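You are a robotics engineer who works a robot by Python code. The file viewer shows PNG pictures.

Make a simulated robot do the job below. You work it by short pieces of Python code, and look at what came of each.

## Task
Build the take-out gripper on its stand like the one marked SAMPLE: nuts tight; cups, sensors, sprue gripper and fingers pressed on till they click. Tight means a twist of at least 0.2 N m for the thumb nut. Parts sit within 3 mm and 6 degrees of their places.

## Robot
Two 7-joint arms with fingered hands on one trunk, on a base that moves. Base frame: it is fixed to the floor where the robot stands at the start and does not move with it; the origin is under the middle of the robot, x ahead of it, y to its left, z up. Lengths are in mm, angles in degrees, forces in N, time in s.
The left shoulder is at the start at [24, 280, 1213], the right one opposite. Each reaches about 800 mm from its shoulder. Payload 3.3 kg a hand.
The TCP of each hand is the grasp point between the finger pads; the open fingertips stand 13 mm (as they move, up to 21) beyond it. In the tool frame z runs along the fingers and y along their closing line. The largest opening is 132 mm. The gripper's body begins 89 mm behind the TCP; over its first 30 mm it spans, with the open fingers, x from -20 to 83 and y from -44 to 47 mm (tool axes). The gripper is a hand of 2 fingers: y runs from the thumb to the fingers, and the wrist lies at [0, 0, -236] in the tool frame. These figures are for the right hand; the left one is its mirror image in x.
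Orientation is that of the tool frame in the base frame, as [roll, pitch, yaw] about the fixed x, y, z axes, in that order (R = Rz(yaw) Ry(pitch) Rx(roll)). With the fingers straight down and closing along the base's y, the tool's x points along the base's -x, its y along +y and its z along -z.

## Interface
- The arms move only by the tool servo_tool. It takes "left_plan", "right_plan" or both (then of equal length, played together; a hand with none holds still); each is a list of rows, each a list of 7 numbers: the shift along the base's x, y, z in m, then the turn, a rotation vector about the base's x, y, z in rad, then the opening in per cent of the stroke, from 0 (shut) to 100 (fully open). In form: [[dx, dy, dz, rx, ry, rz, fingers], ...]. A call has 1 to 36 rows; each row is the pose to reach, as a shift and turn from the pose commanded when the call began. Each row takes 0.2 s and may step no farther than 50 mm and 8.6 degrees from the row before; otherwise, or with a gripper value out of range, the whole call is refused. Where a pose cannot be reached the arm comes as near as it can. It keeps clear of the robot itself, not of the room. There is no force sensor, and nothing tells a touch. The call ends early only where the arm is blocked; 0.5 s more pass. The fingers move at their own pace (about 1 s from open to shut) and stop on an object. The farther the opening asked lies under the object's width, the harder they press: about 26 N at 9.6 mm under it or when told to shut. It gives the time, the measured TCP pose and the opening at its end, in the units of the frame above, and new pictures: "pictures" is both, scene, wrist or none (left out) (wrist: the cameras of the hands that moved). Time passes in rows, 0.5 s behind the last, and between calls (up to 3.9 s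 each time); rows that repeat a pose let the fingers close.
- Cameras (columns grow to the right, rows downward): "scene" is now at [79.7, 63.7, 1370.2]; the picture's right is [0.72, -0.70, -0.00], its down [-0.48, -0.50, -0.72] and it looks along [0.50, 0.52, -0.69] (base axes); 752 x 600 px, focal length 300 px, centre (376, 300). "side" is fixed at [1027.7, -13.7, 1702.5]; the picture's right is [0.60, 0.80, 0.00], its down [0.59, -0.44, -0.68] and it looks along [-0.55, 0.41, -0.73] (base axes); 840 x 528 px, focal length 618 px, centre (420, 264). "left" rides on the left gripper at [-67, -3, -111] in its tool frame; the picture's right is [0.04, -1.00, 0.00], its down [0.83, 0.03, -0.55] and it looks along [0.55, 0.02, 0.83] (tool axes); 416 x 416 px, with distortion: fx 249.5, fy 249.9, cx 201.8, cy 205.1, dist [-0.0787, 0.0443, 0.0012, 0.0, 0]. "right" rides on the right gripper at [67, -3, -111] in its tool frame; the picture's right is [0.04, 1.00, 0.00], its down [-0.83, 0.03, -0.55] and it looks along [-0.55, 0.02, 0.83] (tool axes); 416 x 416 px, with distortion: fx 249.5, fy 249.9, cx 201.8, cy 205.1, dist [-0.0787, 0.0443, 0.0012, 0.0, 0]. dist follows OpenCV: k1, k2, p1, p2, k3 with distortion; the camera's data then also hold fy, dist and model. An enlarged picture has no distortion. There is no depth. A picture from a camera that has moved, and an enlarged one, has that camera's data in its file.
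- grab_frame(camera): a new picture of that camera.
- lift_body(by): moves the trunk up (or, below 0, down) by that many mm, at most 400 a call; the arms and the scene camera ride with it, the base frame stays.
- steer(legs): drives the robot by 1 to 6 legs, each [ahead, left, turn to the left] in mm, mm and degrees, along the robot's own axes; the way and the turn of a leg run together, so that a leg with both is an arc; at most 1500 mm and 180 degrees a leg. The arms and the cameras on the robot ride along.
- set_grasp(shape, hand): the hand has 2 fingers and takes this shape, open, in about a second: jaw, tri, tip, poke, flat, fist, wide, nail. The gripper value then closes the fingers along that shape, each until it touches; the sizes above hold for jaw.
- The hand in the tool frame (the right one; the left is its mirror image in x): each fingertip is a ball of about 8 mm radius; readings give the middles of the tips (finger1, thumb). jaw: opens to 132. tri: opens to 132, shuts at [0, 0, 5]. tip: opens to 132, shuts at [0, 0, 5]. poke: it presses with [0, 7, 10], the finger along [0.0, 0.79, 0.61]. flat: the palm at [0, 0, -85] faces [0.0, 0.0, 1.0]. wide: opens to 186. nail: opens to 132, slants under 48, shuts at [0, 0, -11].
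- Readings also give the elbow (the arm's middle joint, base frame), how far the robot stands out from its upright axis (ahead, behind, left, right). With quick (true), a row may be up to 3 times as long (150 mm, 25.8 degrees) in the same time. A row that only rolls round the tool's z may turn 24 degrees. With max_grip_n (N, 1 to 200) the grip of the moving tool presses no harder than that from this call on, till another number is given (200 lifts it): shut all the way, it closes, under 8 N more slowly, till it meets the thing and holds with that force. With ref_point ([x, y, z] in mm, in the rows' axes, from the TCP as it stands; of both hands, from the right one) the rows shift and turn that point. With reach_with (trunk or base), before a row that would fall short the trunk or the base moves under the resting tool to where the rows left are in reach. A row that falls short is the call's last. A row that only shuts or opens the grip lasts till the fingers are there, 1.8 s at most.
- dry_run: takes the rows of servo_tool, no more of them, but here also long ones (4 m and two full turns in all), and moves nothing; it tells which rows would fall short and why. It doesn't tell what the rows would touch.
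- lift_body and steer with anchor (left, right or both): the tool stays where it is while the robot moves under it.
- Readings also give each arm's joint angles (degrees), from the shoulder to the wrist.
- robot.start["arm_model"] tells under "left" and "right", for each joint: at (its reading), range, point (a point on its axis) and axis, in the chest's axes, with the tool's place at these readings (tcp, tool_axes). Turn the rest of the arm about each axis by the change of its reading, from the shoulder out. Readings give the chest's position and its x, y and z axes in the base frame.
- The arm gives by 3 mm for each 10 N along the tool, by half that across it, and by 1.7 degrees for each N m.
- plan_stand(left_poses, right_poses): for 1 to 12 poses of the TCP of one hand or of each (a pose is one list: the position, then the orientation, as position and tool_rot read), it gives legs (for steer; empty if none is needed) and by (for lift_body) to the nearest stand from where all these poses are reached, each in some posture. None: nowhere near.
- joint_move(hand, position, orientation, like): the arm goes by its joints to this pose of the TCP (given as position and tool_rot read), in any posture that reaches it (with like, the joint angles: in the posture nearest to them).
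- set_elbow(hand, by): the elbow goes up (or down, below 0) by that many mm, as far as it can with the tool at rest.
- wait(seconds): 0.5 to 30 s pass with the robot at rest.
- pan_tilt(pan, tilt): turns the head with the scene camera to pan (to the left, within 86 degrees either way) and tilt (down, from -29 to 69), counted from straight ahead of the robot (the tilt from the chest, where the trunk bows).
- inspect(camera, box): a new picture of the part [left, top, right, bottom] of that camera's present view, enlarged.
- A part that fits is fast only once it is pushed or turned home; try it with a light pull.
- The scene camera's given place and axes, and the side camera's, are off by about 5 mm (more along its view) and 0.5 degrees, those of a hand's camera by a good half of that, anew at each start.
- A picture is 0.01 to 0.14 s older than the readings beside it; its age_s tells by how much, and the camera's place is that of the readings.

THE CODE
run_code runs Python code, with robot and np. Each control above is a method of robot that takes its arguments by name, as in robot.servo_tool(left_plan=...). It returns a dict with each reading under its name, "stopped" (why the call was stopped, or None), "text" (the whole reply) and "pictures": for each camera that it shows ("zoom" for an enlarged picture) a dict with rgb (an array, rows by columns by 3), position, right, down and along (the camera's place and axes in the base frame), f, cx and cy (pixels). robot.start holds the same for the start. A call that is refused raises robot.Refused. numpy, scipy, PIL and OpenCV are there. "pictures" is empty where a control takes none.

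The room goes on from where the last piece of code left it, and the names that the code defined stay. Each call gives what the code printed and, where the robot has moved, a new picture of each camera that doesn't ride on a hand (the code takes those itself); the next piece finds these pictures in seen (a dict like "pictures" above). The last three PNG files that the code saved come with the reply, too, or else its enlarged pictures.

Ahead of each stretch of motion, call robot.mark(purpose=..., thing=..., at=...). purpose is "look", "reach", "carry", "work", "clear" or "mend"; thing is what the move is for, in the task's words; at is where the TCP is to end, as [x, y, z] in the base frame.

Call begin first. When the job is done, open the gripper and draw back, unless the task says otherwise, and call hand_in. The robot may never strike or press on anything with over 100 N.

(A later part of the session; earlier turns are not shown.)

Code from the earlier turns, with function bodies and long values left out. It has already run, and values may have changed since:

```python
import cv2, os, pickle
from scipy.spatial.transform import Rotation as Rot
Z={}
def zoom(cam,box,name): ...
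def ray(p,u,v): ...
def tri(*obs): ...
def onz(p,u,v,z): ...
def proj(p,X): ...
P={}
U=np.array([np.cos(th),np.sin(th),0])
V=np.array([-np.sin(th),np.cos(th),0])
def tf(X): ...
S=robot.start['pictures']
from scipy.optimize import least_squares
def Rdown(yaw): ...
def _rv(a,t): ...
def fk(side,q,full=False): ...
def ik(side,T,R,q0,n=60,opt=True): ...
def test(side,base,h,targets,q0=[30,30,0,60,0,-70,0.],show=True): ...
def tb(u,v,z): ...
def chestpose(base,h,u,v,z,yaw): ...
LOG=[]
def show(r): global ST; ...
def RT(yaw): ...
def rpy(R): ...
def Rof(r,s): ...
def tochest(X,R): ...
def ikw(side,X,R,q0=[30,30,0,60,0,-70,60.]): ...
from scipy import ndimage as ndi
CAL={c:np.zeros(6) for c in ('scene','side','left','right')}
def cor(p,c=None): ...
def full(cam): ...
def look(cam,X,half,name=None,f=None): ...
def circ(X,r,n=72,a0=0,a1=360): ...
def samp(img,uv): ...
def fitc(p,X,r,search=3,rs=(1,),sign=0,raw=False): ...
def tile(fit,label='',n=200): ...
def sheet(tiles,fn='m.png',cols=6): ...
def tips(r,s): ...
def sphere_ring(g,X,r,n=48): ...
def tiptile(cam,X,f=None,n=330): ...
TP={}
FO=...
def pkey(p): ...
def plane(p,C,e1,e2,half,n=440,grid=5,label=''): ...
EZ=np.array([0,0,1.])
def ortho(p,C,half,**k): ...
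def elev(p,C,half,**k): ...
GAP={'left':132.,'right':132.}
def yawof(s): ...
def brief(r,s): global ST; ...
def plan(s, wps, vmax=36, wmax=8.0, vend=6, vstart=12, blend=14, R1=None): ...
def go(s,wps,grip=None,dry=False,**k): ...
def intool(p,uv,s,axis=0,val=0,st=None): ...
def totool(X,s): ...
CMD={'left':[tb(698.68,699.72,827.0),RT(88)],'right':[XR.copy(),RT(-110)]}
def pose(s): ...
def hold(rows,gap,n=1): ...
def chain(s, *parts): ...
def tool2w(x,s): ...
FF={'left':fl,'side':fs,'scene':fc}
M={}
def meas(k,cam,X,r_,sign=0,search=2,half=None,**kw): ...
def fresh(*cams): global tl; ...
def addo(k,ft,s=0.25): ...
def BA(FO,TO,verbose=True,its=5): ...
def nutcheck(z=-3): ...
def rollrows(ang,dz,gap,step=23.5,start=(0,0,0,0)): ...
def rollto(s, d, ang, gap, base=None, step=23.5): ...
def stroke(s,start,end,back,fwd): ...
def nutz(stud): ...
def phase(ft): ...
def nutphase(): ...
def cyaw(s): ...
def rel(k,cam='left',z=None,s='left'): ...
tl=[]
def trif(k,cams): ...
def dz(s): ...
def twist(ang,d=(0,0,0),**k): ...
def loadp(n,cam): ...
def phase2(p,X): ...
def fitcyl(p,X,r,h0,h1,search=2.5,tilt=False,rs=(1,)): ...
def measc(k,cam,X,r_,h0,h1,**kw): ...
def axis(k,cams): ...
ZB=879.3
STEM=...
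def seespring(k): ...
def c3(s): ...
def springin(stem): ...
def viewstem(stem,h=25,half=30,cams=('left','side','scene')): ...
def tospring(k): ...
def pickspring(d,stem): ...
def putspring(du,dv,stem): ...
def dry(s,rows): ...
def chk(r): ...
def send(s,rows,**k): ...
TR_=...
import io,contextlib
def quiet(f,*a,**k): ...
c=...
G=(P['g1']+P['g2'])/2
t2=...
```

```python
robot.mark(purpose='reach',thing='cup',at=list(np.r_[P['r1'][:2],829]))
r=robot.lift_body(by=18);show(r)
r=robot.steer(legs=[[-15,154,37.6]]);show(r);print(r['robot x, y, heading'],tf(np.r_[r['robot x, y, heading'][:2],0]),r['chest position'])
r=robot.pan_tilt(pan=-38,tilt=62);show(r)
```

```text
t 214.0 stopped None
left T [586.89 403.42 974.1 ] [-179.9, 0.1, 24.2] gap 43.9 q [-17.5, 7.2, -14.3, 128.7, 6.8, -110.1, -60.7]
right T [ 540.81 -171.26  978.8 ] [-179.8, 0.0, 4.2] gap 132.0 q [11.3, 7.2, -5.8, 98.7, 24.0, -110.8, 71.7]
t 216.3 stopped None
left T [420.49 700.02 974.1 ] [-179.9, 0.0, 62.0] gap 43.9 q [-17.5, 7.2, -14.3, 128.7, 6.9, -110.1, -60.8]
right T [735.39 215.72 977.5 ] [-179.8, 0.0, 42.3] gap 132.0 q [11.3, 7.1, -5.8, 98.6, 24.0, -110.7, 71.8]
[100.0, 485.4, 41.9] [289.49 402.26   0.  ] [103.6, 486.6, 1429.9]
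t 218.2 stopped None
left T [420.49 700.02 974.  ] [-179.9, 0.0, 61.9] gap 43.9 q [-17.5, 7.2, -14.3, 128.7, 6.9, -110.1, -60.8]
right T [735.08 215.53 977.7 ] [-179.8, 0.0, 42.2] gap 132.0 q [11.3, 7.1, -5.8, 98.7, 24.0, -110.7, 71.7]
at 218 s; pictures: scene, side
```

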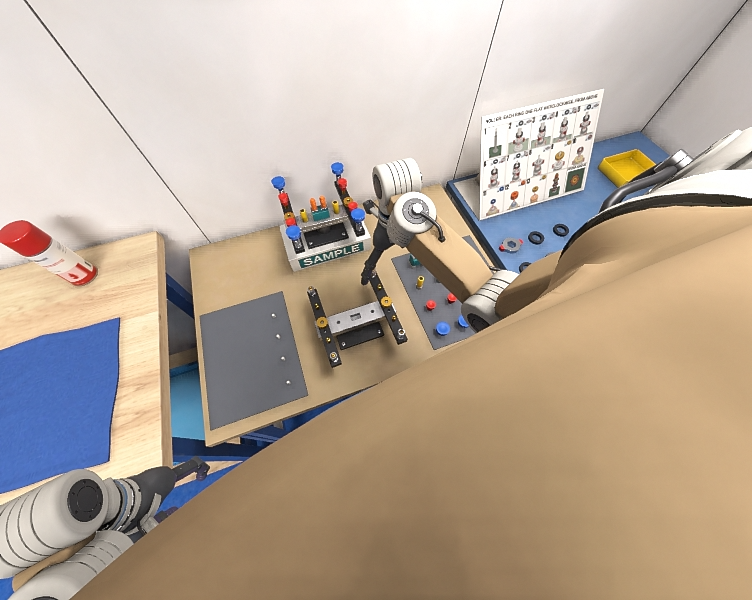

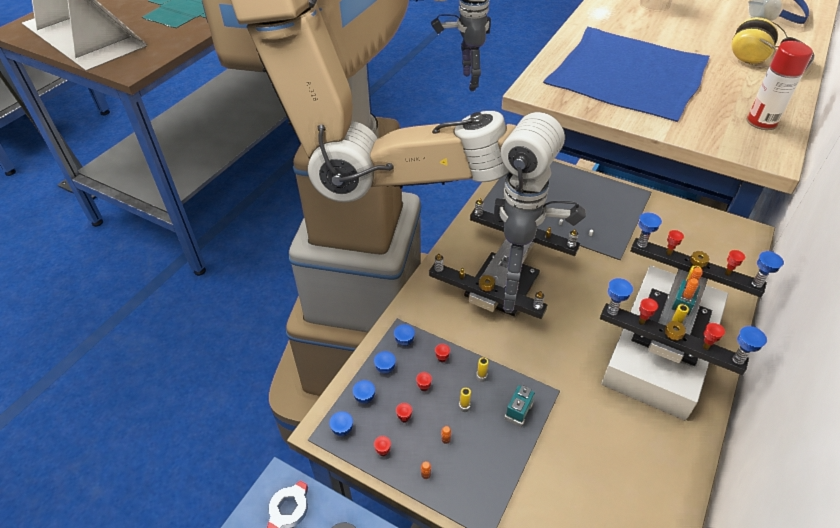

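```python
HAND='right';CMD['right']=[np.array(ST['right_position']),Rof(ST,'right')];GAP['right']=132.
fresh('side','scene','right');P['nutL']=P['studLtop']+3*EZ;P['nutR']=P['studRtop']+3*EZ
for k,r_ in (('holeL',5.25),('holeR',5.25),('nutL',4.8),('nutR',4.8)):
    for c in ('side','scene','right'): meas(k,c,P[k],r_,search=3)
for k in ('r1','b1'): meas(k,'scene',P[k],12.4 if k[0]=='r' else 17.85,search=2)
sheet(tl)
```

```text
holeL side [680.6  369.11 865.63] r 5.25 d [-2.38 -1.05] tool [  -4.07 -162.51  112.64] sc 4.6
holeL scene [682.54 370.17 865.63] r 5.08 d [-0.44  0.01] tool [  -1.9  -162.92  112.64] sc 11.9
holeL right [680.98 371.96 865.63] r 5.24 d [-2.   1.8] tool [  -2.83 -165.1   112.65] sc 7.5
holeR side [683.45 278.63 865.43] r 5.1 d [0.04 0.12] tool [-29.47 -75.63 112.53] sc 4.6
holeR scene [682.88 278.43 865.43] r 5.14 d [-0.53 -0.08] tool [-30.07 -75.61 112.53] sc 13.5
holeR right [680.83 279.97 865.43] r 5.26 d [-2.59  1.46] tool [-31.55 -77.71 112.54] sc 8.6
nutL side [680.34 405.36 895.97] r 4.96 d [-2.56 -2.81] tool [   6.94 -197.16   82.42] sc 1.9
nutL scene [682.78 407.95 895.97] r 4.76 d [-0.12 -0.22] tool [  10.07 -198.86   82.42] sc 10.3
nutL right [682.86 409.76 895.97] r 4.75 d [-0.03  1.59] tool [  10.71 -200.56   82.43] sc 1.5
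nutR side [683.09 240.73 896.13] r 4.85 d [-0.16  0.08] tool [-41.59 -39.82  81.71] sc 5.2
nutR scene [682.89 240.48 896.13] r 4.77 d [-0.36 -0.17] tool [-41.86 -39.64  81.71] sc 12.5
nutR right [680.66 241.93 896.13] r 4.9 d [-2.59  1.28] tool [-43.53 -41.72  81.71] sc 8.8
r1 scene [663.08 114.88 833.5 ] r 12.43 d [-0.49  0.22] tool [-99.71  73.8  143.94] sc 10.3
b1 scene [588.4  114.68 833.39] r 17.83 d [-0.44  0.19] tool [-170.75   50.79  144.13] sc 10.3
at 218 s; pictures: m.png
```

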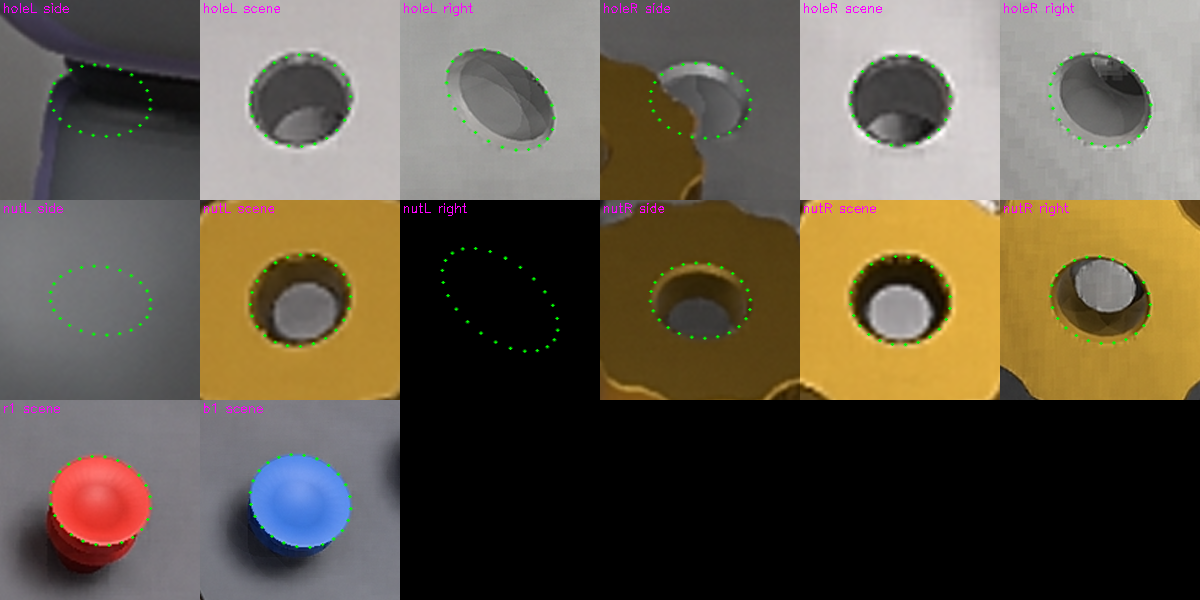

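```python
RO=[(P[k],M[k,'right']['p'],M[k,'right']['uv']) for k in ('holeL','holeR','nutR')]
def level(s,yaw):   # extra rotation that, after the turn about the vertical, leaves the tool exactly upright at this yaw
    dy=(yaw-cyaw(s)+180)%360-180;R=Rot.from_rotvec([0,0,np.radians(dy)]).as_matrix()@CMD[s][1]
    return dy,Rot.from_matrix(RT(yaw)@R.T).as_rotvec()
dy,R1=level('right',-115);X=tf(P['r1']);print(dy,np.degrees(R1))
robot.mark(purpose='reach',thing='red cup',at=list(tb(X[0],X[1],828.3)))
wp=[(690,135,955,dy*.6,60),(X[0],X[1],900,dy,38),(X[0],X[1],848,dy,38)]
rows=plan('right',wp,R1=R1,blend=25)
if 'every row' in dry('right',rows): send('right',rows)
fresh('right','side','scene')
for k in ('r1','b1','r2','b2'): meas(k,'right',P[k],12.42 if k[0]=='r' else 17.85,search=4)
for T in tips(ST,'right'): tl.append(tiptile('right',T,FF['right'],200)[0])
sheet(tl);sheet([FF['right']['rgb']],'m2.png')
```

```text
-43.099999999999994 [-0.2  0.  -0. ]
11 every row is in reach
right fingertips at the last pose, as now bent (base frame): [[556.0, 302.0, 843.0], [559.0, 451.0, 843.0]]
t 220.9 stop None right [663.55 115.63 849.  ] yaw -114.8 tilt [ 0.  -0.1] gap 36.5 tips [[0.4, 26.5, 5.1], [0.6, -26.6, 5.2]] q [ -2  -4  19  88  37 -84  77]
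   cmd [663.57 114.66 848.  ] meas-cmd [-0.01  0.97  1.  ] rot [-0.13 -0.05  0.2 ]
r1 right [661.42 117.88 833.5 ] r 12.53 d [-2.15  3.22] tool [-2.91 -1.17 15.49] sc 9.0
b1 right [585.71 117.87 833.39] r 18.1 d [-3.14  3.38] tool [-71.63  30.6   15.54] sc 11.5
r2 right [661.5   52.48 833.51] r 12.53 d [-2.21  2.61] tool [24.59 58.16 15.64] sc 11.9
b2 right [586.12  52.14 833.49] r 17.83 d [-2.85  2.49] tool [-43.69  90.09  15.59] sc 6.0
at 221 s; pictures: scene, side, m.png, m2.png
```

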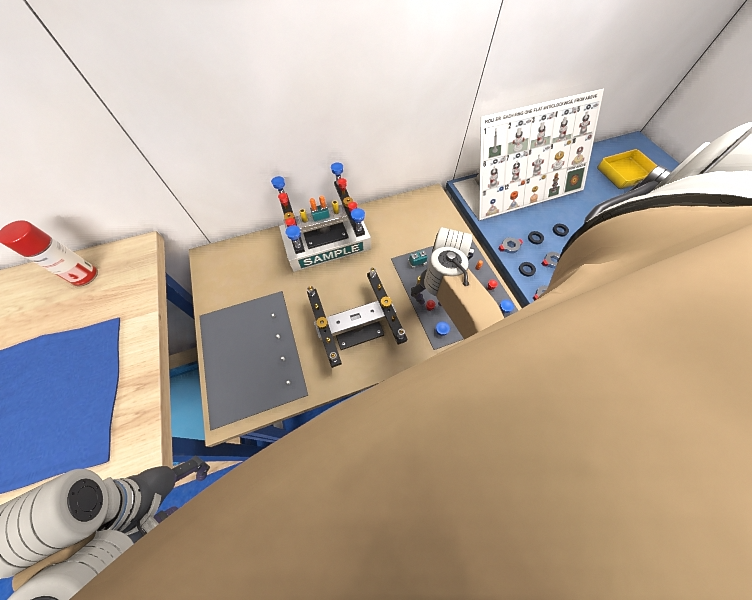

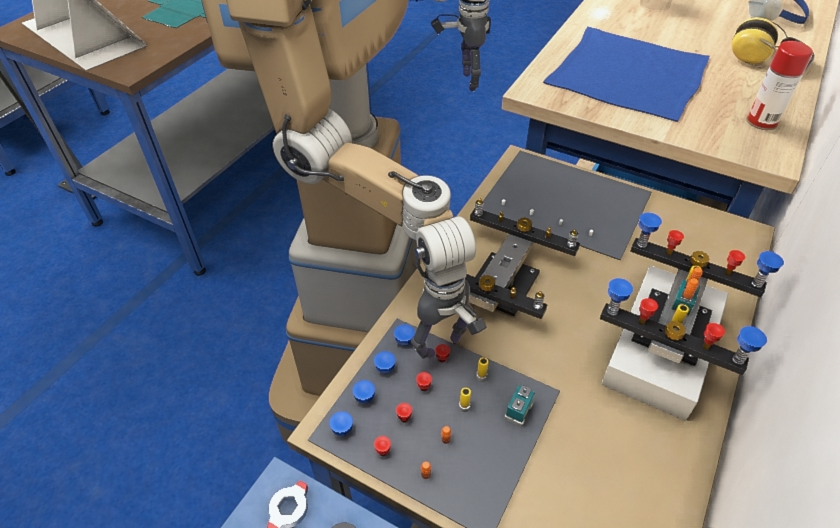

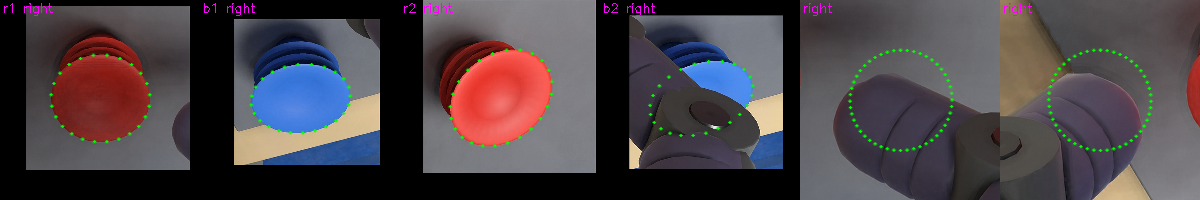

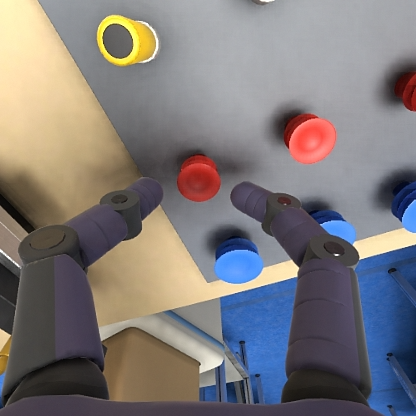

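```python
p=FF['right'];print(totool(p['position'],'right'),Rof(ST,'right').T@p['along'],Rof(ST,'right').T@p['right'],p['age_s'])
p=M['r1','right']['p'];print(totool(p['position'],'right'),p['age_s'])
tl=[]
for k,r_ in (('r3',12.42),('b3',17.85),('s1',5.47)): meas(k,'right',P[k]+tb(-2.2,2.8,0),r_,search=3)
sheet(tl)
now=[(P[k],M[k,'right']['p'],M[k,'right']['uv']) for k in ('r1','b1','r2','s1')]
def f(x):
    o=[]
    for X,p,uv in now:
        g=cor(p,x);o+=list((proj(g,X)-uv)*((X-g['position'])@g['along'])/p['f']/0.1)
    return np.r_[o,x[:3]/5,x[3:]/1]
s=least_squares(f,np.zeros(6));print(s.x,s.fun[:8]*.1)
now0=now;now=RO;s=least_squares(f,np.zeros(6));print(s.x,s.fun[:6]*.1)
```

```text
[  65.57   -2.01 -110.79] [-0.55  0.02  0.83] [0.04 1.   0.  ] 0.12
[  65.57   -2.01 -110.79] 0.12
r3 right [665.25  -8.51 833.58] r 11.96 d [3.64 3.63] tool [ 53.59 111.95  15.71] sc 3.6
b3 right [585.97 -13.12 833.52] r 18.12 d [-0.9  -0.77] tool [-16.45 149.39  15.71] sc 6.5
s1 right [736.95 117.93 853.79] r 5.6 d [0.81 0.23] tool [ 65.67 -32.87  -4.74] sc 14.0
[ 1.73 -2.5  -0.74  0.21  0.07 -0.09] [ 0.02  0.   -0.   -0.   -0.01  0.   -0.01 -0.01]
[ 0.32 -0.36 -0.82  0.45  0.38 -0.23] [-0.    0.01  0.02 -0.01 -0.01  0.01]
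at 221 s; pictures: m.png
```

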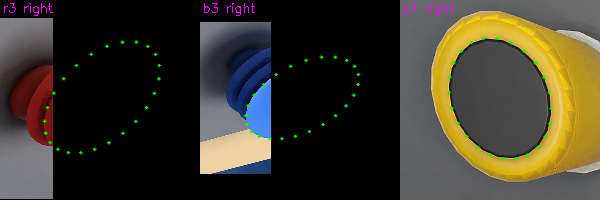

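```python
def orth(R): u_,_,vt=np.linalg.svd(R);return u_@vt
p=FF['right'];RTC={'right':orth(Rof(ST,'right').T@np.column_stack([p['right'],p['down'],p['along']]))};TTC={'right':np.array([66.64,-3.02,-110.98])}
np.set_printoptions(precision=4);print(RTC['right']);np.set_printoptions(precision=2)
def ptool(p):
    R=orth(np.column_stack([p['right'],p['down'],p['along']]))@RTC[p['cam']].T;return np.array(p['position'])-R@TTC[p['cam']],R
def tp(p,X): T,R=ptool(p);return R.T@(X-T)
def tw(p,x): T,R=ptool(p);return T+R@np.array(x,float)
tl=[]
for i in (0,1):
    p,X=TP['right','right',i];print('then',tp(p,X),LOG[4]['right_fingertips'][i])
    Y=tw(p,LOG[4]['right_fingertips'][i]);g=cor(p);tl.append(tile(dict(p=p,r=8,px=p['f']/((Y-g['position'])@g['along']),uv=proj(g,Y),ring=sphere_ring(g,Y,8)),'then',330))
for i in (0,1):
    Y=tw(FF['right'],ST['right_fingertips'][i]);p=look('right',Y,20);g=cor(p);tl.append(tile(dict(p=p,r=8,px=p['f']/((Y-g['position'])@g['along']),uv=proj(g,Y),ring=sphere_ring(g,Y,8)),'now',330))
sheet(tl)
a=S['right']['rgb'];b=FF['right']['rgb'];sheet([cv2.resize(a[300:416,0:416],None,fx=2,fy=2),cv2.resize(b[300:416,0:416],None,fx=2,fy=2)],'m2.png',cols=1)
```

```text
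[[ 0.0412 -0.8328 -0.552 ]
 [ 0.9992  0.0344  0.0227]
 [ 0.     -0.5525  0.8335]]
then [-1.9  71.81  2.52] [-0.1, 73.6, 4.5]
then [ -1.62 -76.79   3.14] [-0.2, -75.0, 5.1]
at 221 s; pictures: m.png, m2.png
```

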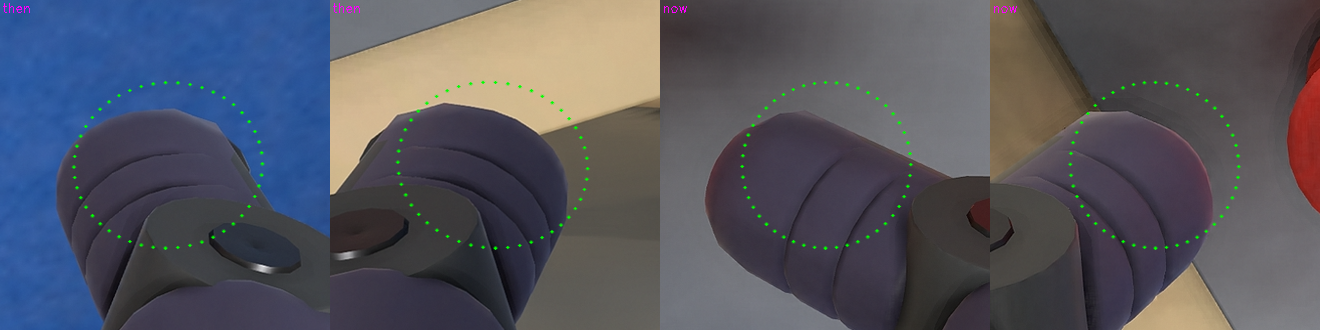

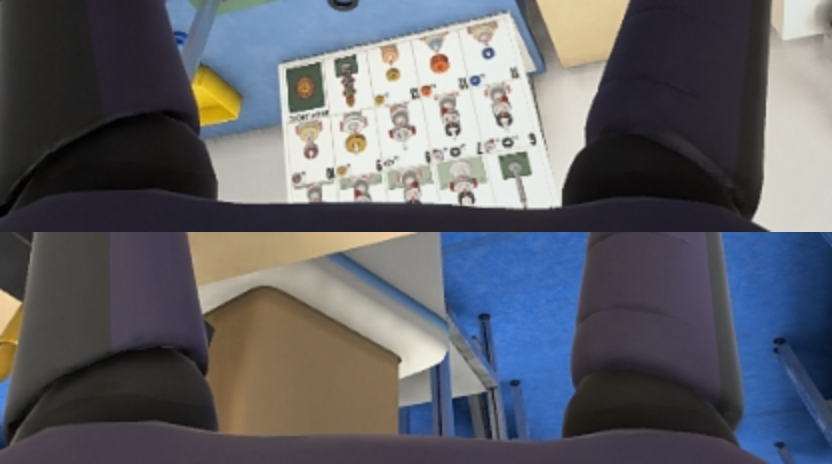

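```python
RO+=now0
RT_=[]
offs=[(-17,26),(-20,22),(-37,29),(-26,29)];j=0
for i in (0,1):
    p,X=TP['right','right',i];Y=tw(p,LOG[4]['right_fingertips'][i]);g=cor(p);RT_.append((Y,p,proj(g,Y)+np.array(offs[j])/10.3*p['f']/((Y-g['position'])@g['along'])));j+=1
for i in (0,1):
    Y=tw(FF['right'],ST['right_fingertips'][i]);p=look('right',Y,20);g=cor(p);RT_.append((Y,p,proj(g,Y)+np.array(offs[j])/10.3*p['f']/((Y-g['position'])@g['along'])));j+=1
def calR():
    pk=sorted({pkey(p) for X,p,uv in RO})
    def f(x):
        o=[]
        for X,p,uv in RO:
            g=cor(p,x[:6]+x[6+6*pk.index(pkey(p)):][:6]);o+=list((proj(g,X)-uv)*((X-g['position'])@g['along'])/p['f']/0.2)
        for X,p,uv in RT_:
            g=cor(p,x[:6]);o+=list((proj(g,X)-uv)*((X-g['position'])@g['along'])/p['f']/0.8)
        return np.r_[o,x[:3]/3,x[3:6]/.3,(x[6:].reshape(-1,6)/np.array([1,1,1,.12,.12,.12])).ravel()]
    s=least_squares(f,np.r_[CAL['right'],np.zeros(6*len(pk))]);CAL['right']=s.x[:6];print(s.x.reshape(-1,6))
calR()
def rimpts(ft,win=1.0,n=120):
    p=ft['p'];g=cor(p);px=ft['px'];sg=max(.7,.06*px);img=ndi.gaussian_filter(p['rgb'].astype(float),(sg,sg,0))
    rs=ft['r']+np.linspace(-win,win,61);uv=np.array([proj(g,circ(ft['X'],r,n)) for r in rs]);v=samp(img,uv)
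    gr=np.linalg.norm(np.gradient(v,axis=0),axis=-1);i=gr.argmax(0);w=gr.max(0);ok=(i>2)&(i<58)
    H,W=img.shape[:2];q=uv[i,np.arange(n)];ok&=(q[:,0]>2)&(q[:,1]>2)&(q[:,0]<W-2)&(q[:,1]<H-2)
    return q[ok]
def rimpose(fts,r,X0,fixtilt=None):
    data=[]
    for ft in fts:
        g=cor(ft['p']);q=rimpts(ft);D=g['along']+np.outer((q[:,0]-g['cx'])/g['f'],g['right'])+np.outer((q[:,1]-g['cy'])/g['f'],g['down']);data.append((g['position'],D))
    def f(x):
        C=x[:3];t=x[3:5] if fixtilt is None else fixtilt;n=EZ+np.radians(t[0])*U+np.radians(t[1])*V;o=[]
        for O,D in data:
            Q=O+D*(((C-O)@n)/(D@n))[:,None];o.append(np.linalg.norm(Q-C,axis=1)-r)
        return np.r_[np.concatenate(o),x[3:5]*0.002]
    s=least_squares(f,np.r_[X0,0,0],loss='cauchy',f_scale=0.06);e=s.fun[:-2]
    return s.x[:3],s.x[3:5],(round(float(np.median(abs(e))),3),int((abs(e)<.15).sum()))
tl=[]
for k,r_ in (('r1',12.45),('r2',12.45),('b1',17.9)):
    ft=quiet(meas,k,'right',P[k],r_,search=2);C,t,e=rimpose([ft],r_,ft['X']);print(k,tf(C-P[k]),t,e,tp(ft['p'],C),tp(ft['p'],ft['X']))
    ft=quiet(meas,k,'side',P[k],r_,search=1);C,t,e=rimpose([ft],r_,ft['X']);print('  side',tf(C-P[k]),t,e)
```

```text
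[[ 2.01 -2.4  -0.45  0.12  0.03 -0.17]
 [-0.14 -0.24 -0.29  0.03 -0.01  0.02]
 [-0.42  0.61  0.24 -0.03  0.   -0.05]]
r1 [-0.67  0.15 -0.64] [-0.03  0.03] (0.022, 120) [ 0.79 -0.03 15.95] [ 1.11 -0.03 15.31]
  side [-0.59  1.57 -2.38] [-0.28  0.26] (0.05, 108)
r2 [-0.63 -0.1  -0.64] [-0.08  0.13] (0.023, 120) [28.23 58.93 16.1 ] [28.43 58.65 15.46]
  side [0.08 0.05 0.1 ] [-0.22 -0.03] (0.04, 111)
b1 [-0.65 -0.01 -0.17] [-0.03 -0.01] (0.033, 120) [-66.88  31.61  15.52] [-66.72  31.56  15.35]
  side [-0.32  0.66 -0.92] [0.12 0.01] (0.047, 113)
at 221 s; pictures: 781_zoom.png, 782_zoom.png, 783_zoom.png
```

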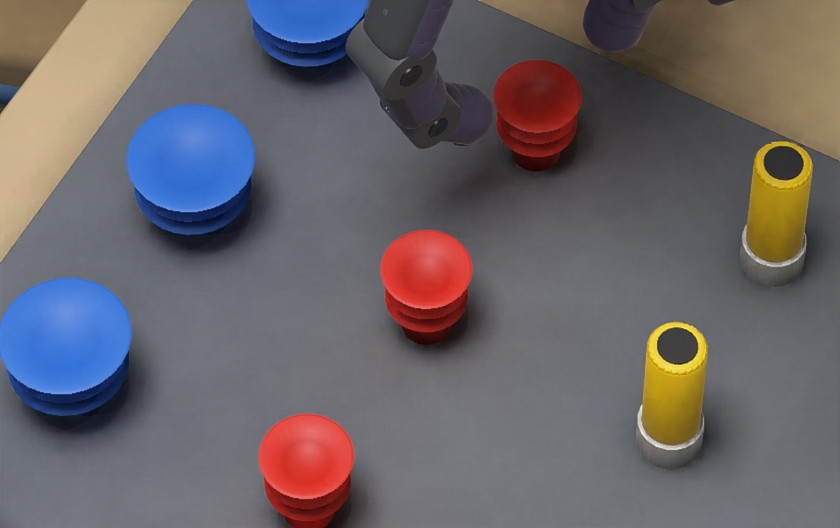

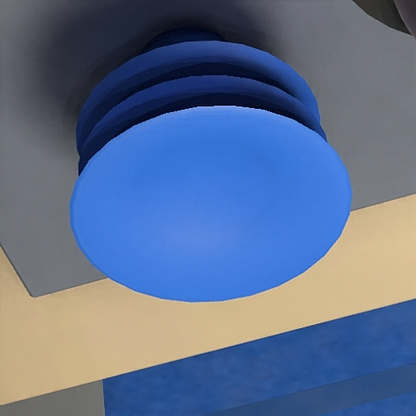

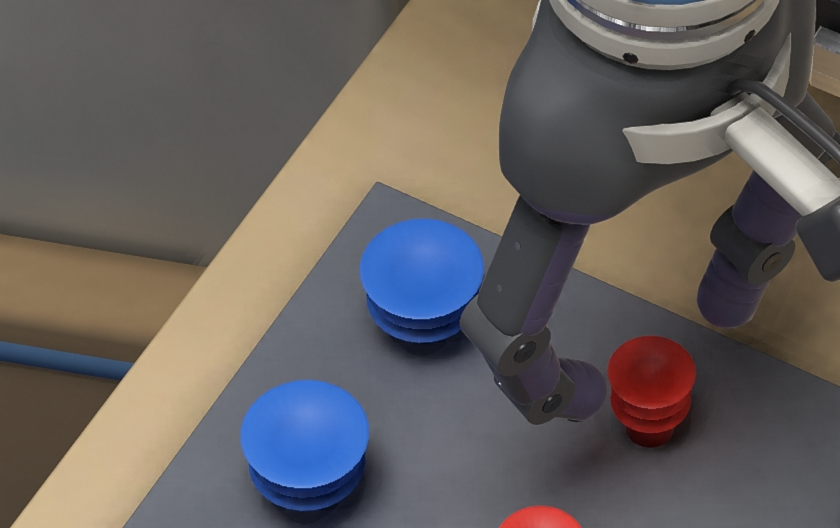

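```python
RAD={'r':12.45,'b':17.9}
def shift_tool(x,y): return tf(CMD['right'][1]@np.array([x,y,0.]))[:2]
def cuprel(X,kind,search=2.5):
    ft=quiet(meas,'cup','right',X,RAD[kind],search=search);C,t,e=rimpose([ft],RAD[kind],ft['X']);x=tp(ft['p'],C)
    print('cup in tool',x,'tilt',t,e);return C,t,x,e
def grabcup(x,kind,gap):
    c=c3('right');d=shift_tool(x[0]-0.3,x[1]);z=c[2]-(x[2]+5.3)
    send('right',chain('right',('go',[(c[0]+d[0],c[1]+d[1],c[2]-6,0,gap),(c[0]+d[0],c[1]+d[1],z,0,gap-3)],dict(vmax=9,blend=2)),('grip',0,1)),max_grip_n=10)
def carrycup(stem,kind,zt):
    c=c3('right');T=tf(STEM[stem]);top=ZB+(37.6 if kind=='b' else 24);zh=top+23+4.5
    robot.mark(purpose='carry',thing={'r':'red cup','b':'blue cup'}[kind],at=list(tb(T[0],T[1],zh-13)))
    t=(185-c[1])/(T[1]-c[1]);mid=c+(T-c)*t
    wp=[(c[0],c[1],870,0,0),(mid[0],185,zt,0,0),(T[0],T[1],max(zt,zh+15),0,0),(T[0],T[1],zh,0,0)]
    rows=plan('right',wp,blend=16,vstart=8);t=robot.dry_run(right_plan=[list(map(float,r)) for r in rows])['text']
    if 'every row' not in t: raise RuntimeError(t)
    send('right',rows)
def cupover(stem,kind):
    fresh('right','side','scene');f=FF['right'];C,t,x,e=cuprel(tw(f,(0.3,0,-5.3)),kind)
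    n=EZ+np.radians(t[0])*U+np.radians(t[1])*V;B=C-28.3*n
    long_=stem[0].isupper()
    if long_: fs=quiet(measc,'stem','right',STEM[stem],7.6,6,22,search=3)
    else: fs=quiet(measc,'stem','right',STEM[stem],4.4,2,12,search=3)
    d1=(fs['X']-B)@fs['e'];print('hand cam: stem - neck %.2f along'%d1,tf(fs['e'])[:2],'stem s %.2f r %.2f'%(fs['s'],fs['r']))
    rays=[]
    for c in ('side','scene'):
        ft=quiet(meas,'cup',c,C,RAD[kind],search=3);Cs,ts,es=rimpose([ft],RAD[kind],ft['X'],fixtilt=t);print('  ',c,tf(ft['X']),'r %.2f'%ft['r'],es)
        if es[1]>45: rays.append((c,cor(ft['p']),proj(cor(ft['p']),Cs)))
    # top centre: fixed-camera rays + hand-camera offset across its view + weak height from the hand
    A=[];b=[]
    for c,g,uv in rays:
        o,d=ray(g,*uv);o=o+(tb(.45,0,0) if c=='scene' else 0);Mx=np.eye(3)-np.outer(d,d);w=1/(.15 if c=='side' else .35);A+=list(Mx*w);b+=list(Mx@o*w)
    A.append(fs['e']/.25);b.append((fs['e']@(STEM[stem]+28.3*n)-d1)/.25);A.append(EZ/1.2);b.append(C[2]/1.2)
    A.append(U/1.5);b.append(C@U/1.5);A.append(V/1.5);b.append(C@V/1.5)
    A=np.array(A);b=np.array(b);Cw=np.linalg.lstsq(A,b,rcond=None)[0];Bw=Cw-28.3*n;d=tf(STEM[stem]-Bw)
    print('top',tf(Cw),'neck',tf(Bw),'move',d[:2],'res',np.round(A@Cw-b,1));sheet(tl)
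    return d[:2],Cw[2],t
# stems on straight bars
for big,small in ((('Lf','Lb'),('lf','lb')),(('Rf','Rb'),('rf','rb'))):
    a,b=STEM[big[0]],STEM[big[1]];m=(a+b)/2;e=(b-a)/np.linalg.norm(b-a)
    for k,sg in zip(small,(-1,1)): print(k,tf(STEM[k]),tf(m+48*sg*e));STEM[k]=(STEM[k]+m+48*sg*e)/2
grabcup(np.array([0.79,-0.03,15.95]),'r',36)
carrycup('lb','r',945);d,ztop,t=cupover('lb','r')
```

```text
lf [634.97 407.33 879.3 ] [635.  406.6 879.3]
lb [730.66 409.62 879.3 ] [730.97 409.09 879.3 ]
rf [635.72 238.81 879.3 ] [635.3  238.92 879.3 ]
rb [731.04 241.81 879.3 ] [731.27 241.55 879.3 ]
t 223.7 stop None right [663.07 115.52 826.7 ] yaw -114.8 tilt [ 0.  -0.1] gap 18.8 tips [[-0.7, 15.8, 4.5], [0.9, -18.2, 3.8]] q [  1  -7  24  82  33 -78  76]
   cmd [664.03 114.48 826.75] meas-cmd [-0.96  1.04 -0.05] rot [-0.13 -0.05  0.2 ]
Traceback (most recent call last):
  File "code98", line 43, in <module>
    carrycup('lb','r',945);d,ztop,t=cupover('lb','r')
    ~~~~~~~~^^^^^^^^^^^^^^
  File "code98", line 16, in carrycup
    if 'every row' not in t: raise RuntimeError(t)
                             ^^^^^^^^^^^^^^^^^^^^^
RuntimeError: right hand would fall short: row 13 (row 13: the arm would meet the robot's body; short by 18.0 mm and 0.0 degrees; another posture of the arm reaches the last pose; with reach_with the robot looks for a place from which the rows are in reach)
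right fingertips at the last pose, as now bent (base frame): [[498.0, 656.0, 926.0], [499.0, 690.0, 927.0]]
at 224 s; pictures: scene, side
```

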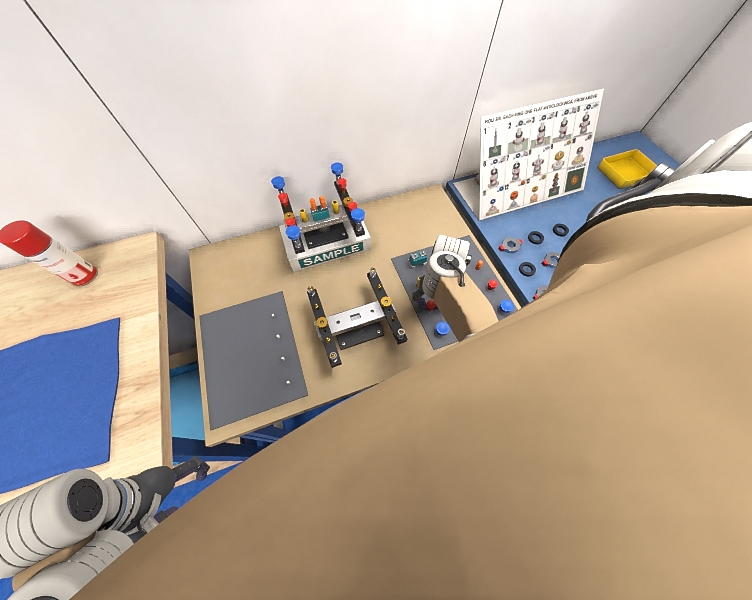

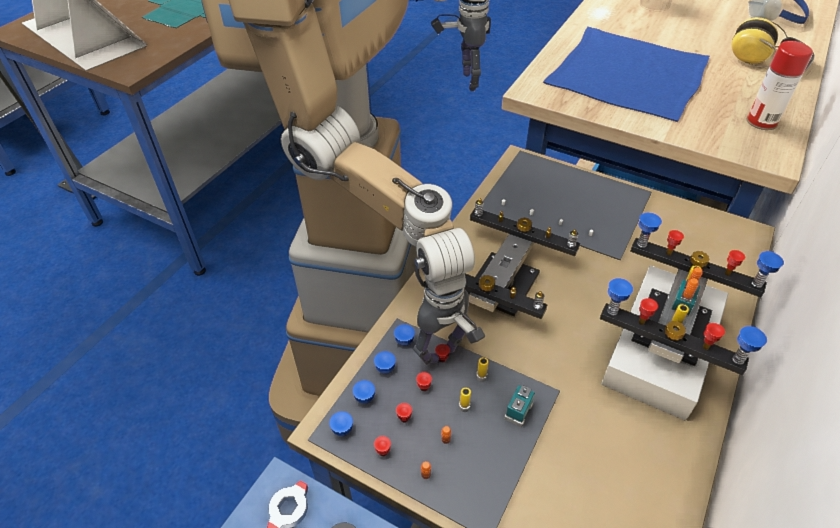

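```python
def dtext(s,rows):
    t=robot.dry_run(**{s+'_plan':[list(map(float,r)) for r in rows]})['text'].split('\n')[0];return t[:130]
c=c3('right')
for stem in ('lb','lf','Lb','Lf'):
    T=tf(STEM[stem]);zh=931 if stem[0]=='l' else 945
    for nm,dy,bu,vm in (('base',0,0,36),('slow',0,0,24),('yaw+15',15,0,36),('yaw+25',25,0,36),('yaw-15',-15,0,36),('bulge',0,50,36)):
        t=(185-c[1])/(T[1]-c[1]);mid=c+(T-c)*t
        wp=[(c[0],c[1],870,0,0),(mid[0]+bu,185,zh+14,dy*.3,0),((mid[0]+T[0])/2+bu,300,zh+14,dy*.7,0),(T[0],T[1],zh+15,dy,0),(T[0],T[1],zh,dy,0)]
        print(stem,nm,dtext('right',plan('right',wp,blend=16,vstart=8,vmax=vm)))
```

```text
lb base right hand would fall short: row 13 (row 13: the arm would meet the robot's body; short by 18.0 mm and 0.0 degrees; another postur
lb slow right hand would fall short: row 17 (row 17: the arm would meet the robot's body; short by 19.0 mm and 0.0 degrees; another postur
lb yaw+15 every row is in reach
lb yaw+25 every row is in reach
lb yaw-15 right hand would fall short: row 13, 14, 15 (row 13: the arm would meet the robot's body; short by 9.0 mm and 0.0 degrees; another
lb bulge every row is in reach
lf base every row is in reach
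lf slow every row is in reach
lf yaw+15 every row is in reach
lf yaw+25 every row is in reach
lf yaw-15 every row is in reach
lf bulge every row is in reach
Lb base every row is in reach
Lb slow every row is in reach
Lb yaw+15 every row is in reach
Lb yaw+25 every row is in reach
Lb yaw-15 every row is in reach
Lb bulge every row is in reach
Lf base every row is in reach
Lf slow every row is in reach
Lf yaw+15 every row is in reach
Lf yaw+25 every row is in reach
Lf yaw-15 every row is in reach
Lf bulge every row is in reach
at 224 s; pictures: scene, side
```

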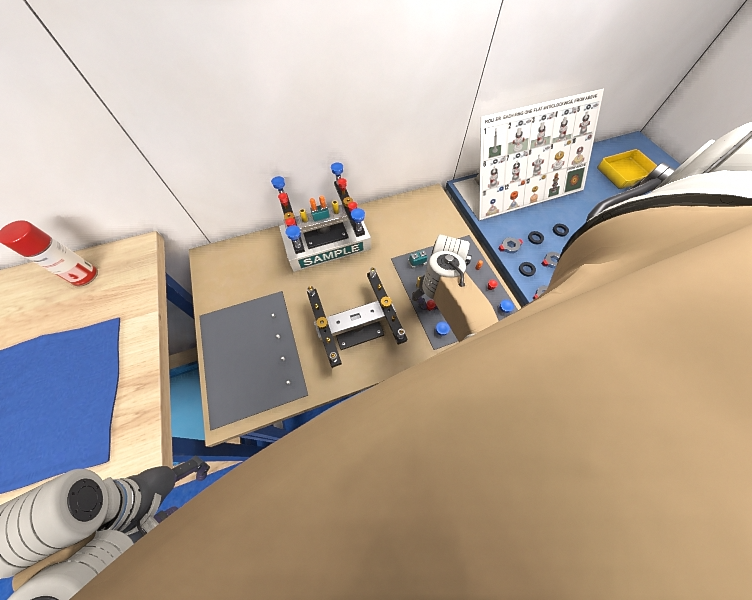

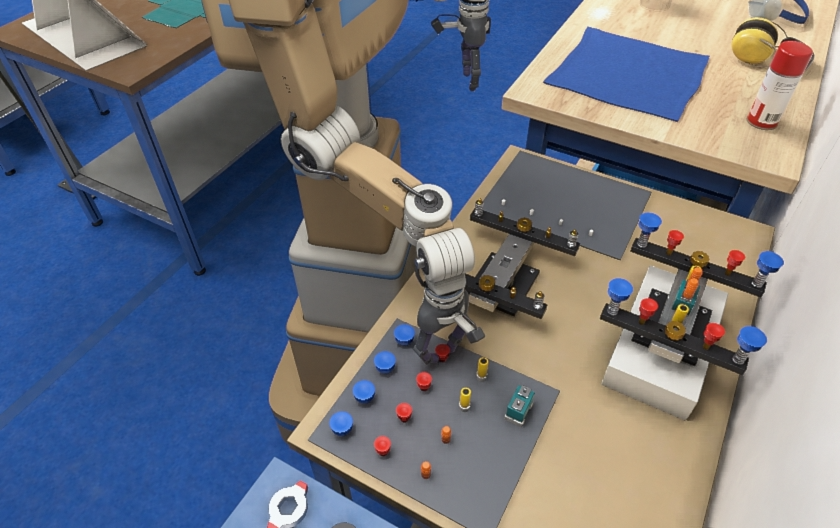

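```python
def reach_ok(s,rows): return 'every row' in robot.dry_run(**{s+'_plan':[list(map(float,r)) for r in rows]})['text']
def carrycup(stem,kind,zt,yaws=(-100,-105,-95,-110,-90,-115)):
    c=c3('right');T=tf(STEM[stem]);top=ZB+(37.6 if kind=='b' else 24);zh=top+23+4.5
    robot.mark(purpose='carry',thing={'r':'red cup','b':'blue cup'}[kind],at=list(tb(T[0],T[1],zh-13)))
    t=(185-c[1])/(T[1]-c[1]);mid=c+(T-c)*t
    for bu in (0,25,50):
        for yw in yaws:
            dy=yw-cyaw('right');wp=[(c[0],c[1],870,0,0),(mid[0]+bu,185,zt,dy*.5,0),(T[0],T[1],max(zt,zh+15),dy,0),(T[0],T[1],zh,dy,0)]
            rows=plan('right',wp,blend=16,vstart=8)
            if reach_ok('right',chain('right',('go',wp,dict(blend=16,vstart=8)),('go',[(T[0],T[1],zh-20,0,0)]))): return send('right',rows)
    raise RuntimeError('no path')
carrycup('lb','r',945);d,ztop,t=cupover('lb','r')
Y=STEM['lb']+30*EZ;sheet([elev(look(c,Y,32),Y,30,label=c) for c in ('right','side','scene')],'m2.png')
```

```text
t 228.0 stop None right [729.18 411.96 931.7 ] yaw -100.2 tilt [ 0.1 -0.1] gap 18.3 tips [[-0.7, 15.8, 4.5], [0.9, -18.2, 3.8]] q [ 27  -8 -14  64 -26 -92 161]
   cmd [730.81 409.35 930.8 ] meas-cmd [-1.64  2.61  0.9 ] rot [-0.12 -0.08 -0.2 ]
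cup in tool [ 1.19 -0.38 -6.61] tilt [ 0.18 -0.46] (0.022, 119)
hand cam: stem - neck -1.84 along [0.12 0.99] stem s 0.80 r 4.50
   side [731.05 412.01 938.06] r 12.40 (0.116, 62)
   scene [731.31 410.69 938.06] r 12.45 (0.089, 85)
top [731.21 410.88 939.1 ] neck [731.12 411.1  910.8 ] move [-0.31 -1.75] res [ 0.1 -0.  -0.1 -0.3  0.6  0.  -0.3  0.9 -0.7 -0.5]
at 228 s; pictures: scene, side, m.png, m2.png
```

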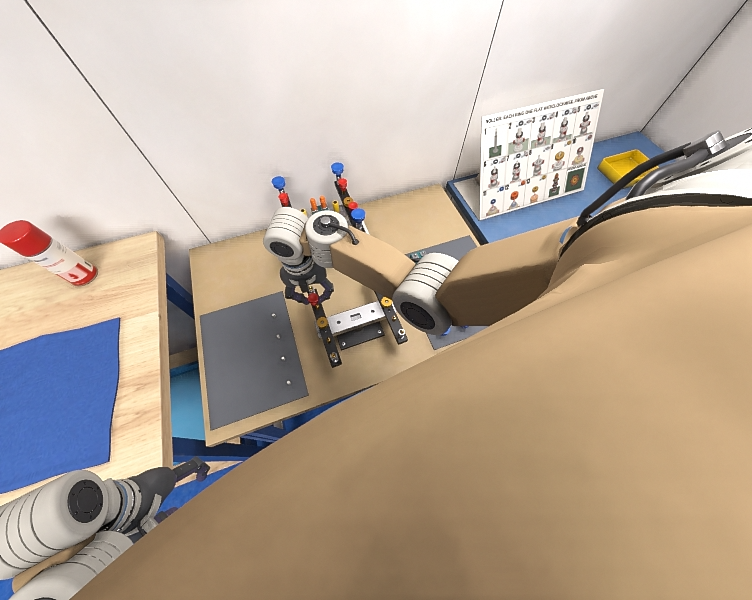

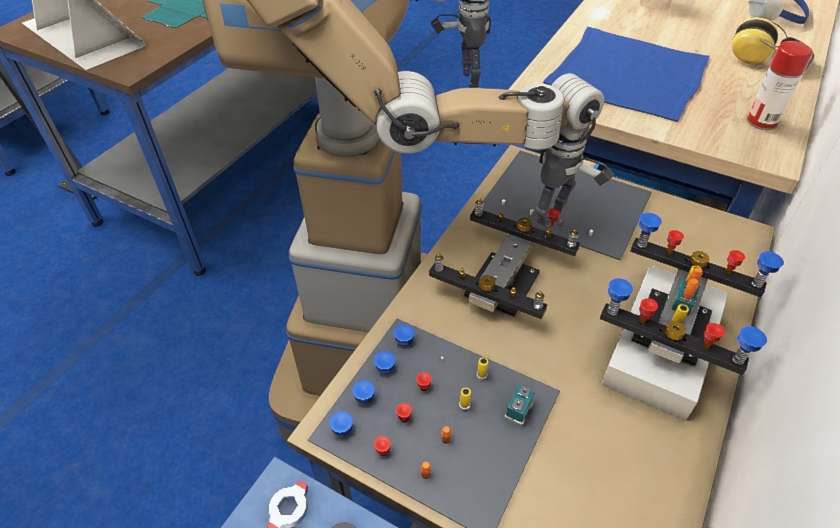

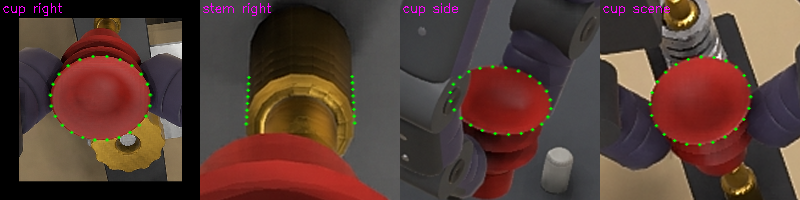

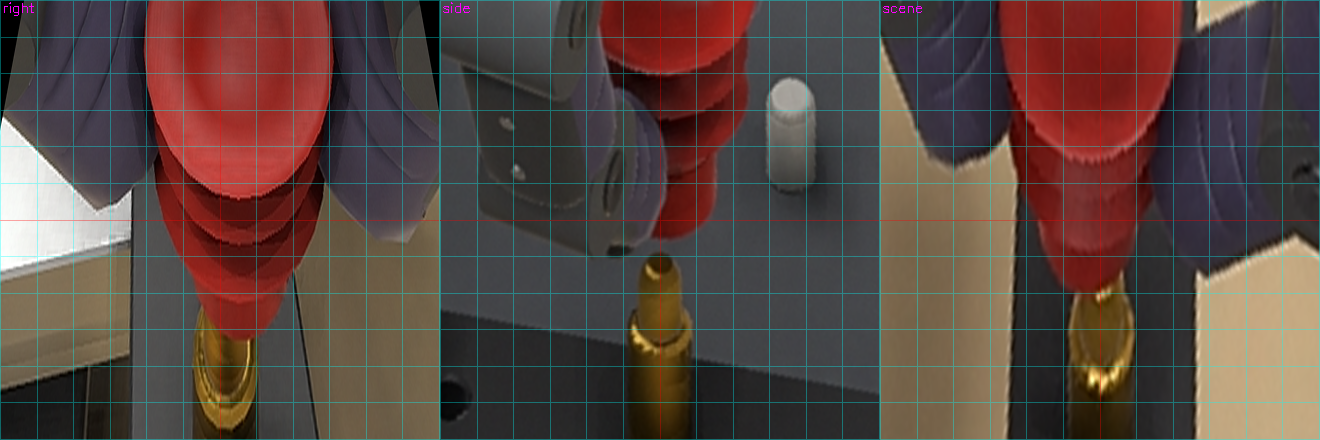

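```python
def seatz(stem,kind,zg,cams=('side','scene'),hand=True):
    fresh('right',*cams);X=np.r_[STEM[stem][:2],zg];o=[]
    if hand:
        C,t,x,e=cuprel(tw(FF['right'],(0.3,0,-6)),kind,search=3.5)
    for c in cams:
        ft=quiet(meas,'cup',c,X,RAD[kind],search=4);Cs,ts,es=rimpose([ft],RAD[kind],ft['X'],fixtilt=(0,0));g=cor(ft['p']);O,d=ray(g,*proj(g,Cs))
        if c=='scene':O=O+tb(.45,0,0)
        h=(X-O)[:2]@d[:2]/(d[:2]@d[:2]);Y=O+h*d;print('  ',c,'top z on the stem axis %.2f'%Y[2],'off',np.round(np.linalg.norm((Y-X)[:2]),2),es);o.append((Y[2],es[1]))
    sheet(tl);return o
c=c3('right');zs=c[2]-(ztop-923.2)
go('right',[(c[0]+d[0],c[1]+d[1],c[2]-3,0,0),(c[0]+d[0],c[1]+d[1],zs,0,0)],vmax=4,vstart=3,vend=2,blend=1)
seatz('lb','r',924)
```

```text
t 229.3 stop None right [730.08 409.81 914.9 ] yaw -100.1 tilt [ 0.2 -0. ] gap 18.7 tips [[-0.7, 15.8, 4.5], [0.9, -18.2, 3.8]] q [ 26  -8 -17  62 -15 -89 152]
   cmd [730.51 407.6  914.9 ] meas-cmd [-0.43  2.21 -0.  ] rot [-0.03 -0.2  -0.1 ]
cup in tool [ 1.15 -0.37 -7.25] tilt [ 0.28 -0.12] (0.023, 116)
   side top z on the stem axis 923.85 off 0.17 (0.122, 66)
   scene top z on the stem axis 923.84 off 0.35 (0.1, 72)
at 229 s; pictures: scene, side, m.png
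```

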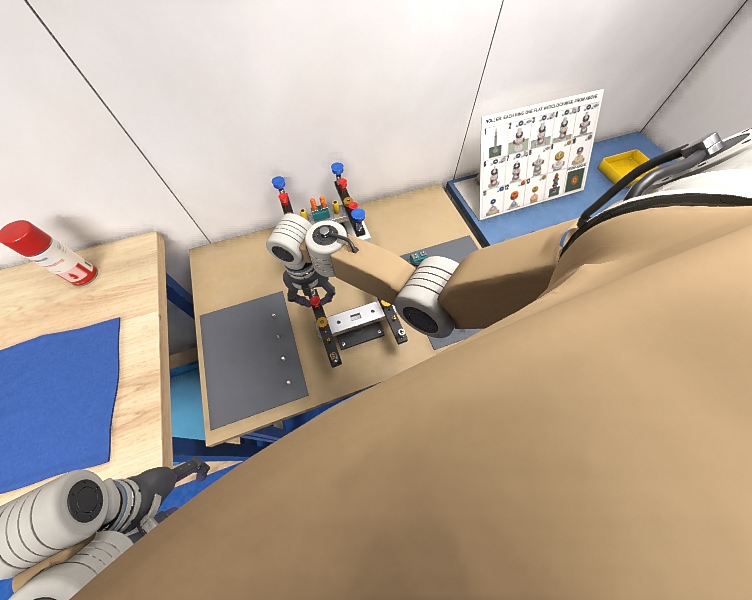

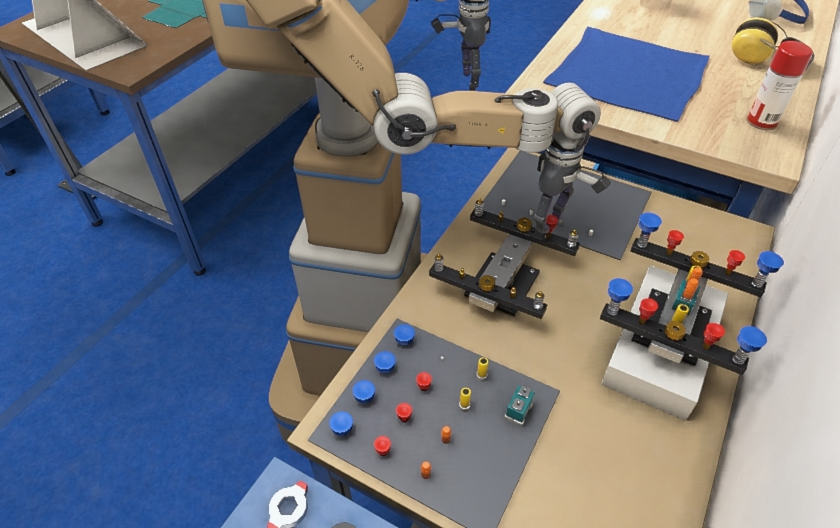

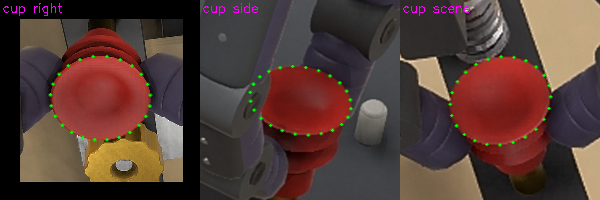

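```python
robot.mark(purpose='work',thing='red cup',at=list(CMD['right'][0]-5*EZ))
send('right',[[0,0,0,0,0,0,0],[0,0,-.0017,0,0,0,0],[0,0,-.0034,0,0,0,0],[0,0,-.005,0,0,0,0]],max_grip_n=200)
seatz('lb','r',923.3)
```

```text
t 230.4 stop None right [728.37 410.9  914.5 ] yaw -100.0 tilt [ 0.3 -0.2] gap 18.7 tips [[0.0, 16.4, 3.5], [0.5, -16.3, 3.9]] q [ 27  -8 -17  61 -14 -88 152]
   cmd [730.51 407.6  909.9 ] meas-cmd [-2.13  3.3   4.6 ] rot [-0.15 -0.28 -0.  ]
cup in tool [ 1.31  0.03 -8.51] tilt [-0.06 -0.02] (0.024, 118)
   side top z on the stem axis 923.31 off 0.07 (0.116, 66)
   scene top z on the stem axis 923.59 off 0.36 (0.117, 74)
at 230 s; pictures: scene, side, m.png
```

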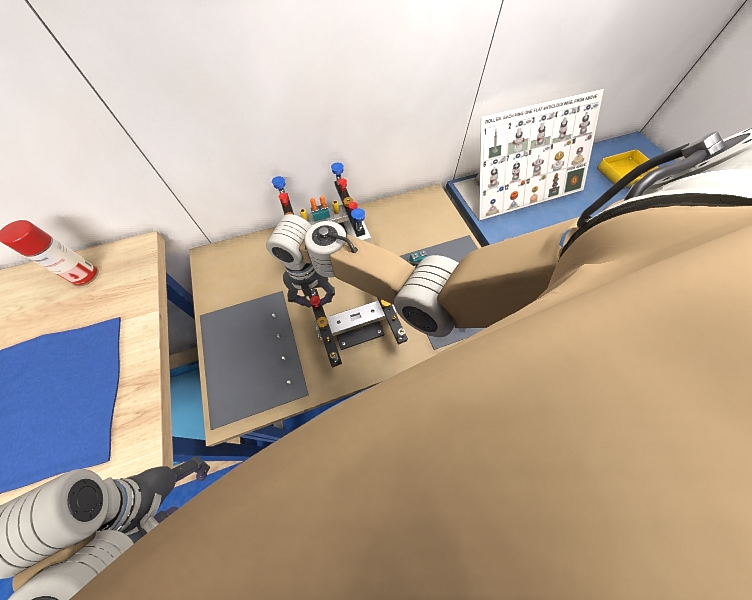

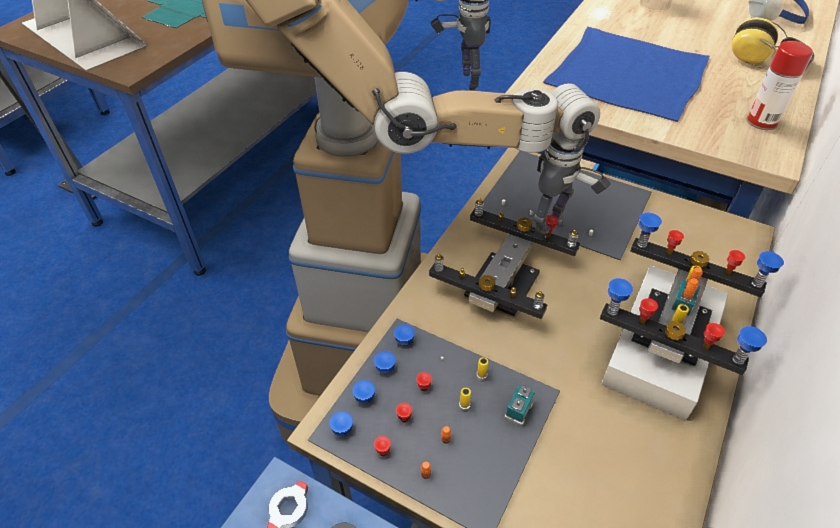

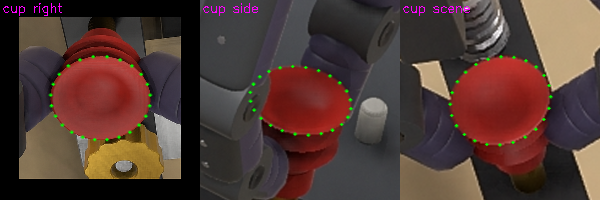

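```python
send('right',[[0,0,.002,0,0,0,0],[0,0,.004,0,0,0,0],[0,0,.0055,0,0,0,0],[0,0,.007,0,0,0,0]],max_grip_n=5)
seatz('lb','r',923.8)
```

```text
t 231.7 stop None right [729.99 409.63 916.8 ] yaw -100.0 tilt [ 0.2 -0.1] gap 18.7 tips [[0.2, 15.7, 4.9], [0.1, -18.2, 4.1]] q [ 26  -8 -17  62 -15 -89 151]
   cmd [730.51 407.6  916.9 ] meas-cmd [-0.51  2.02 -0.1 ] rot [-0.13 -0.18 -0.  ]
cup in tool [ 1.11 -0.79 -6.77] tilt [ 0.06 -0.06] (0.017, 116)
   side top z on the stem axis 923.35 off 0.1 (0.097, 71)
   scene top z on the stem axis 923.71 off 0.28 (0.111, 75)
at 232 s; pictures: scene, side, m.png
```

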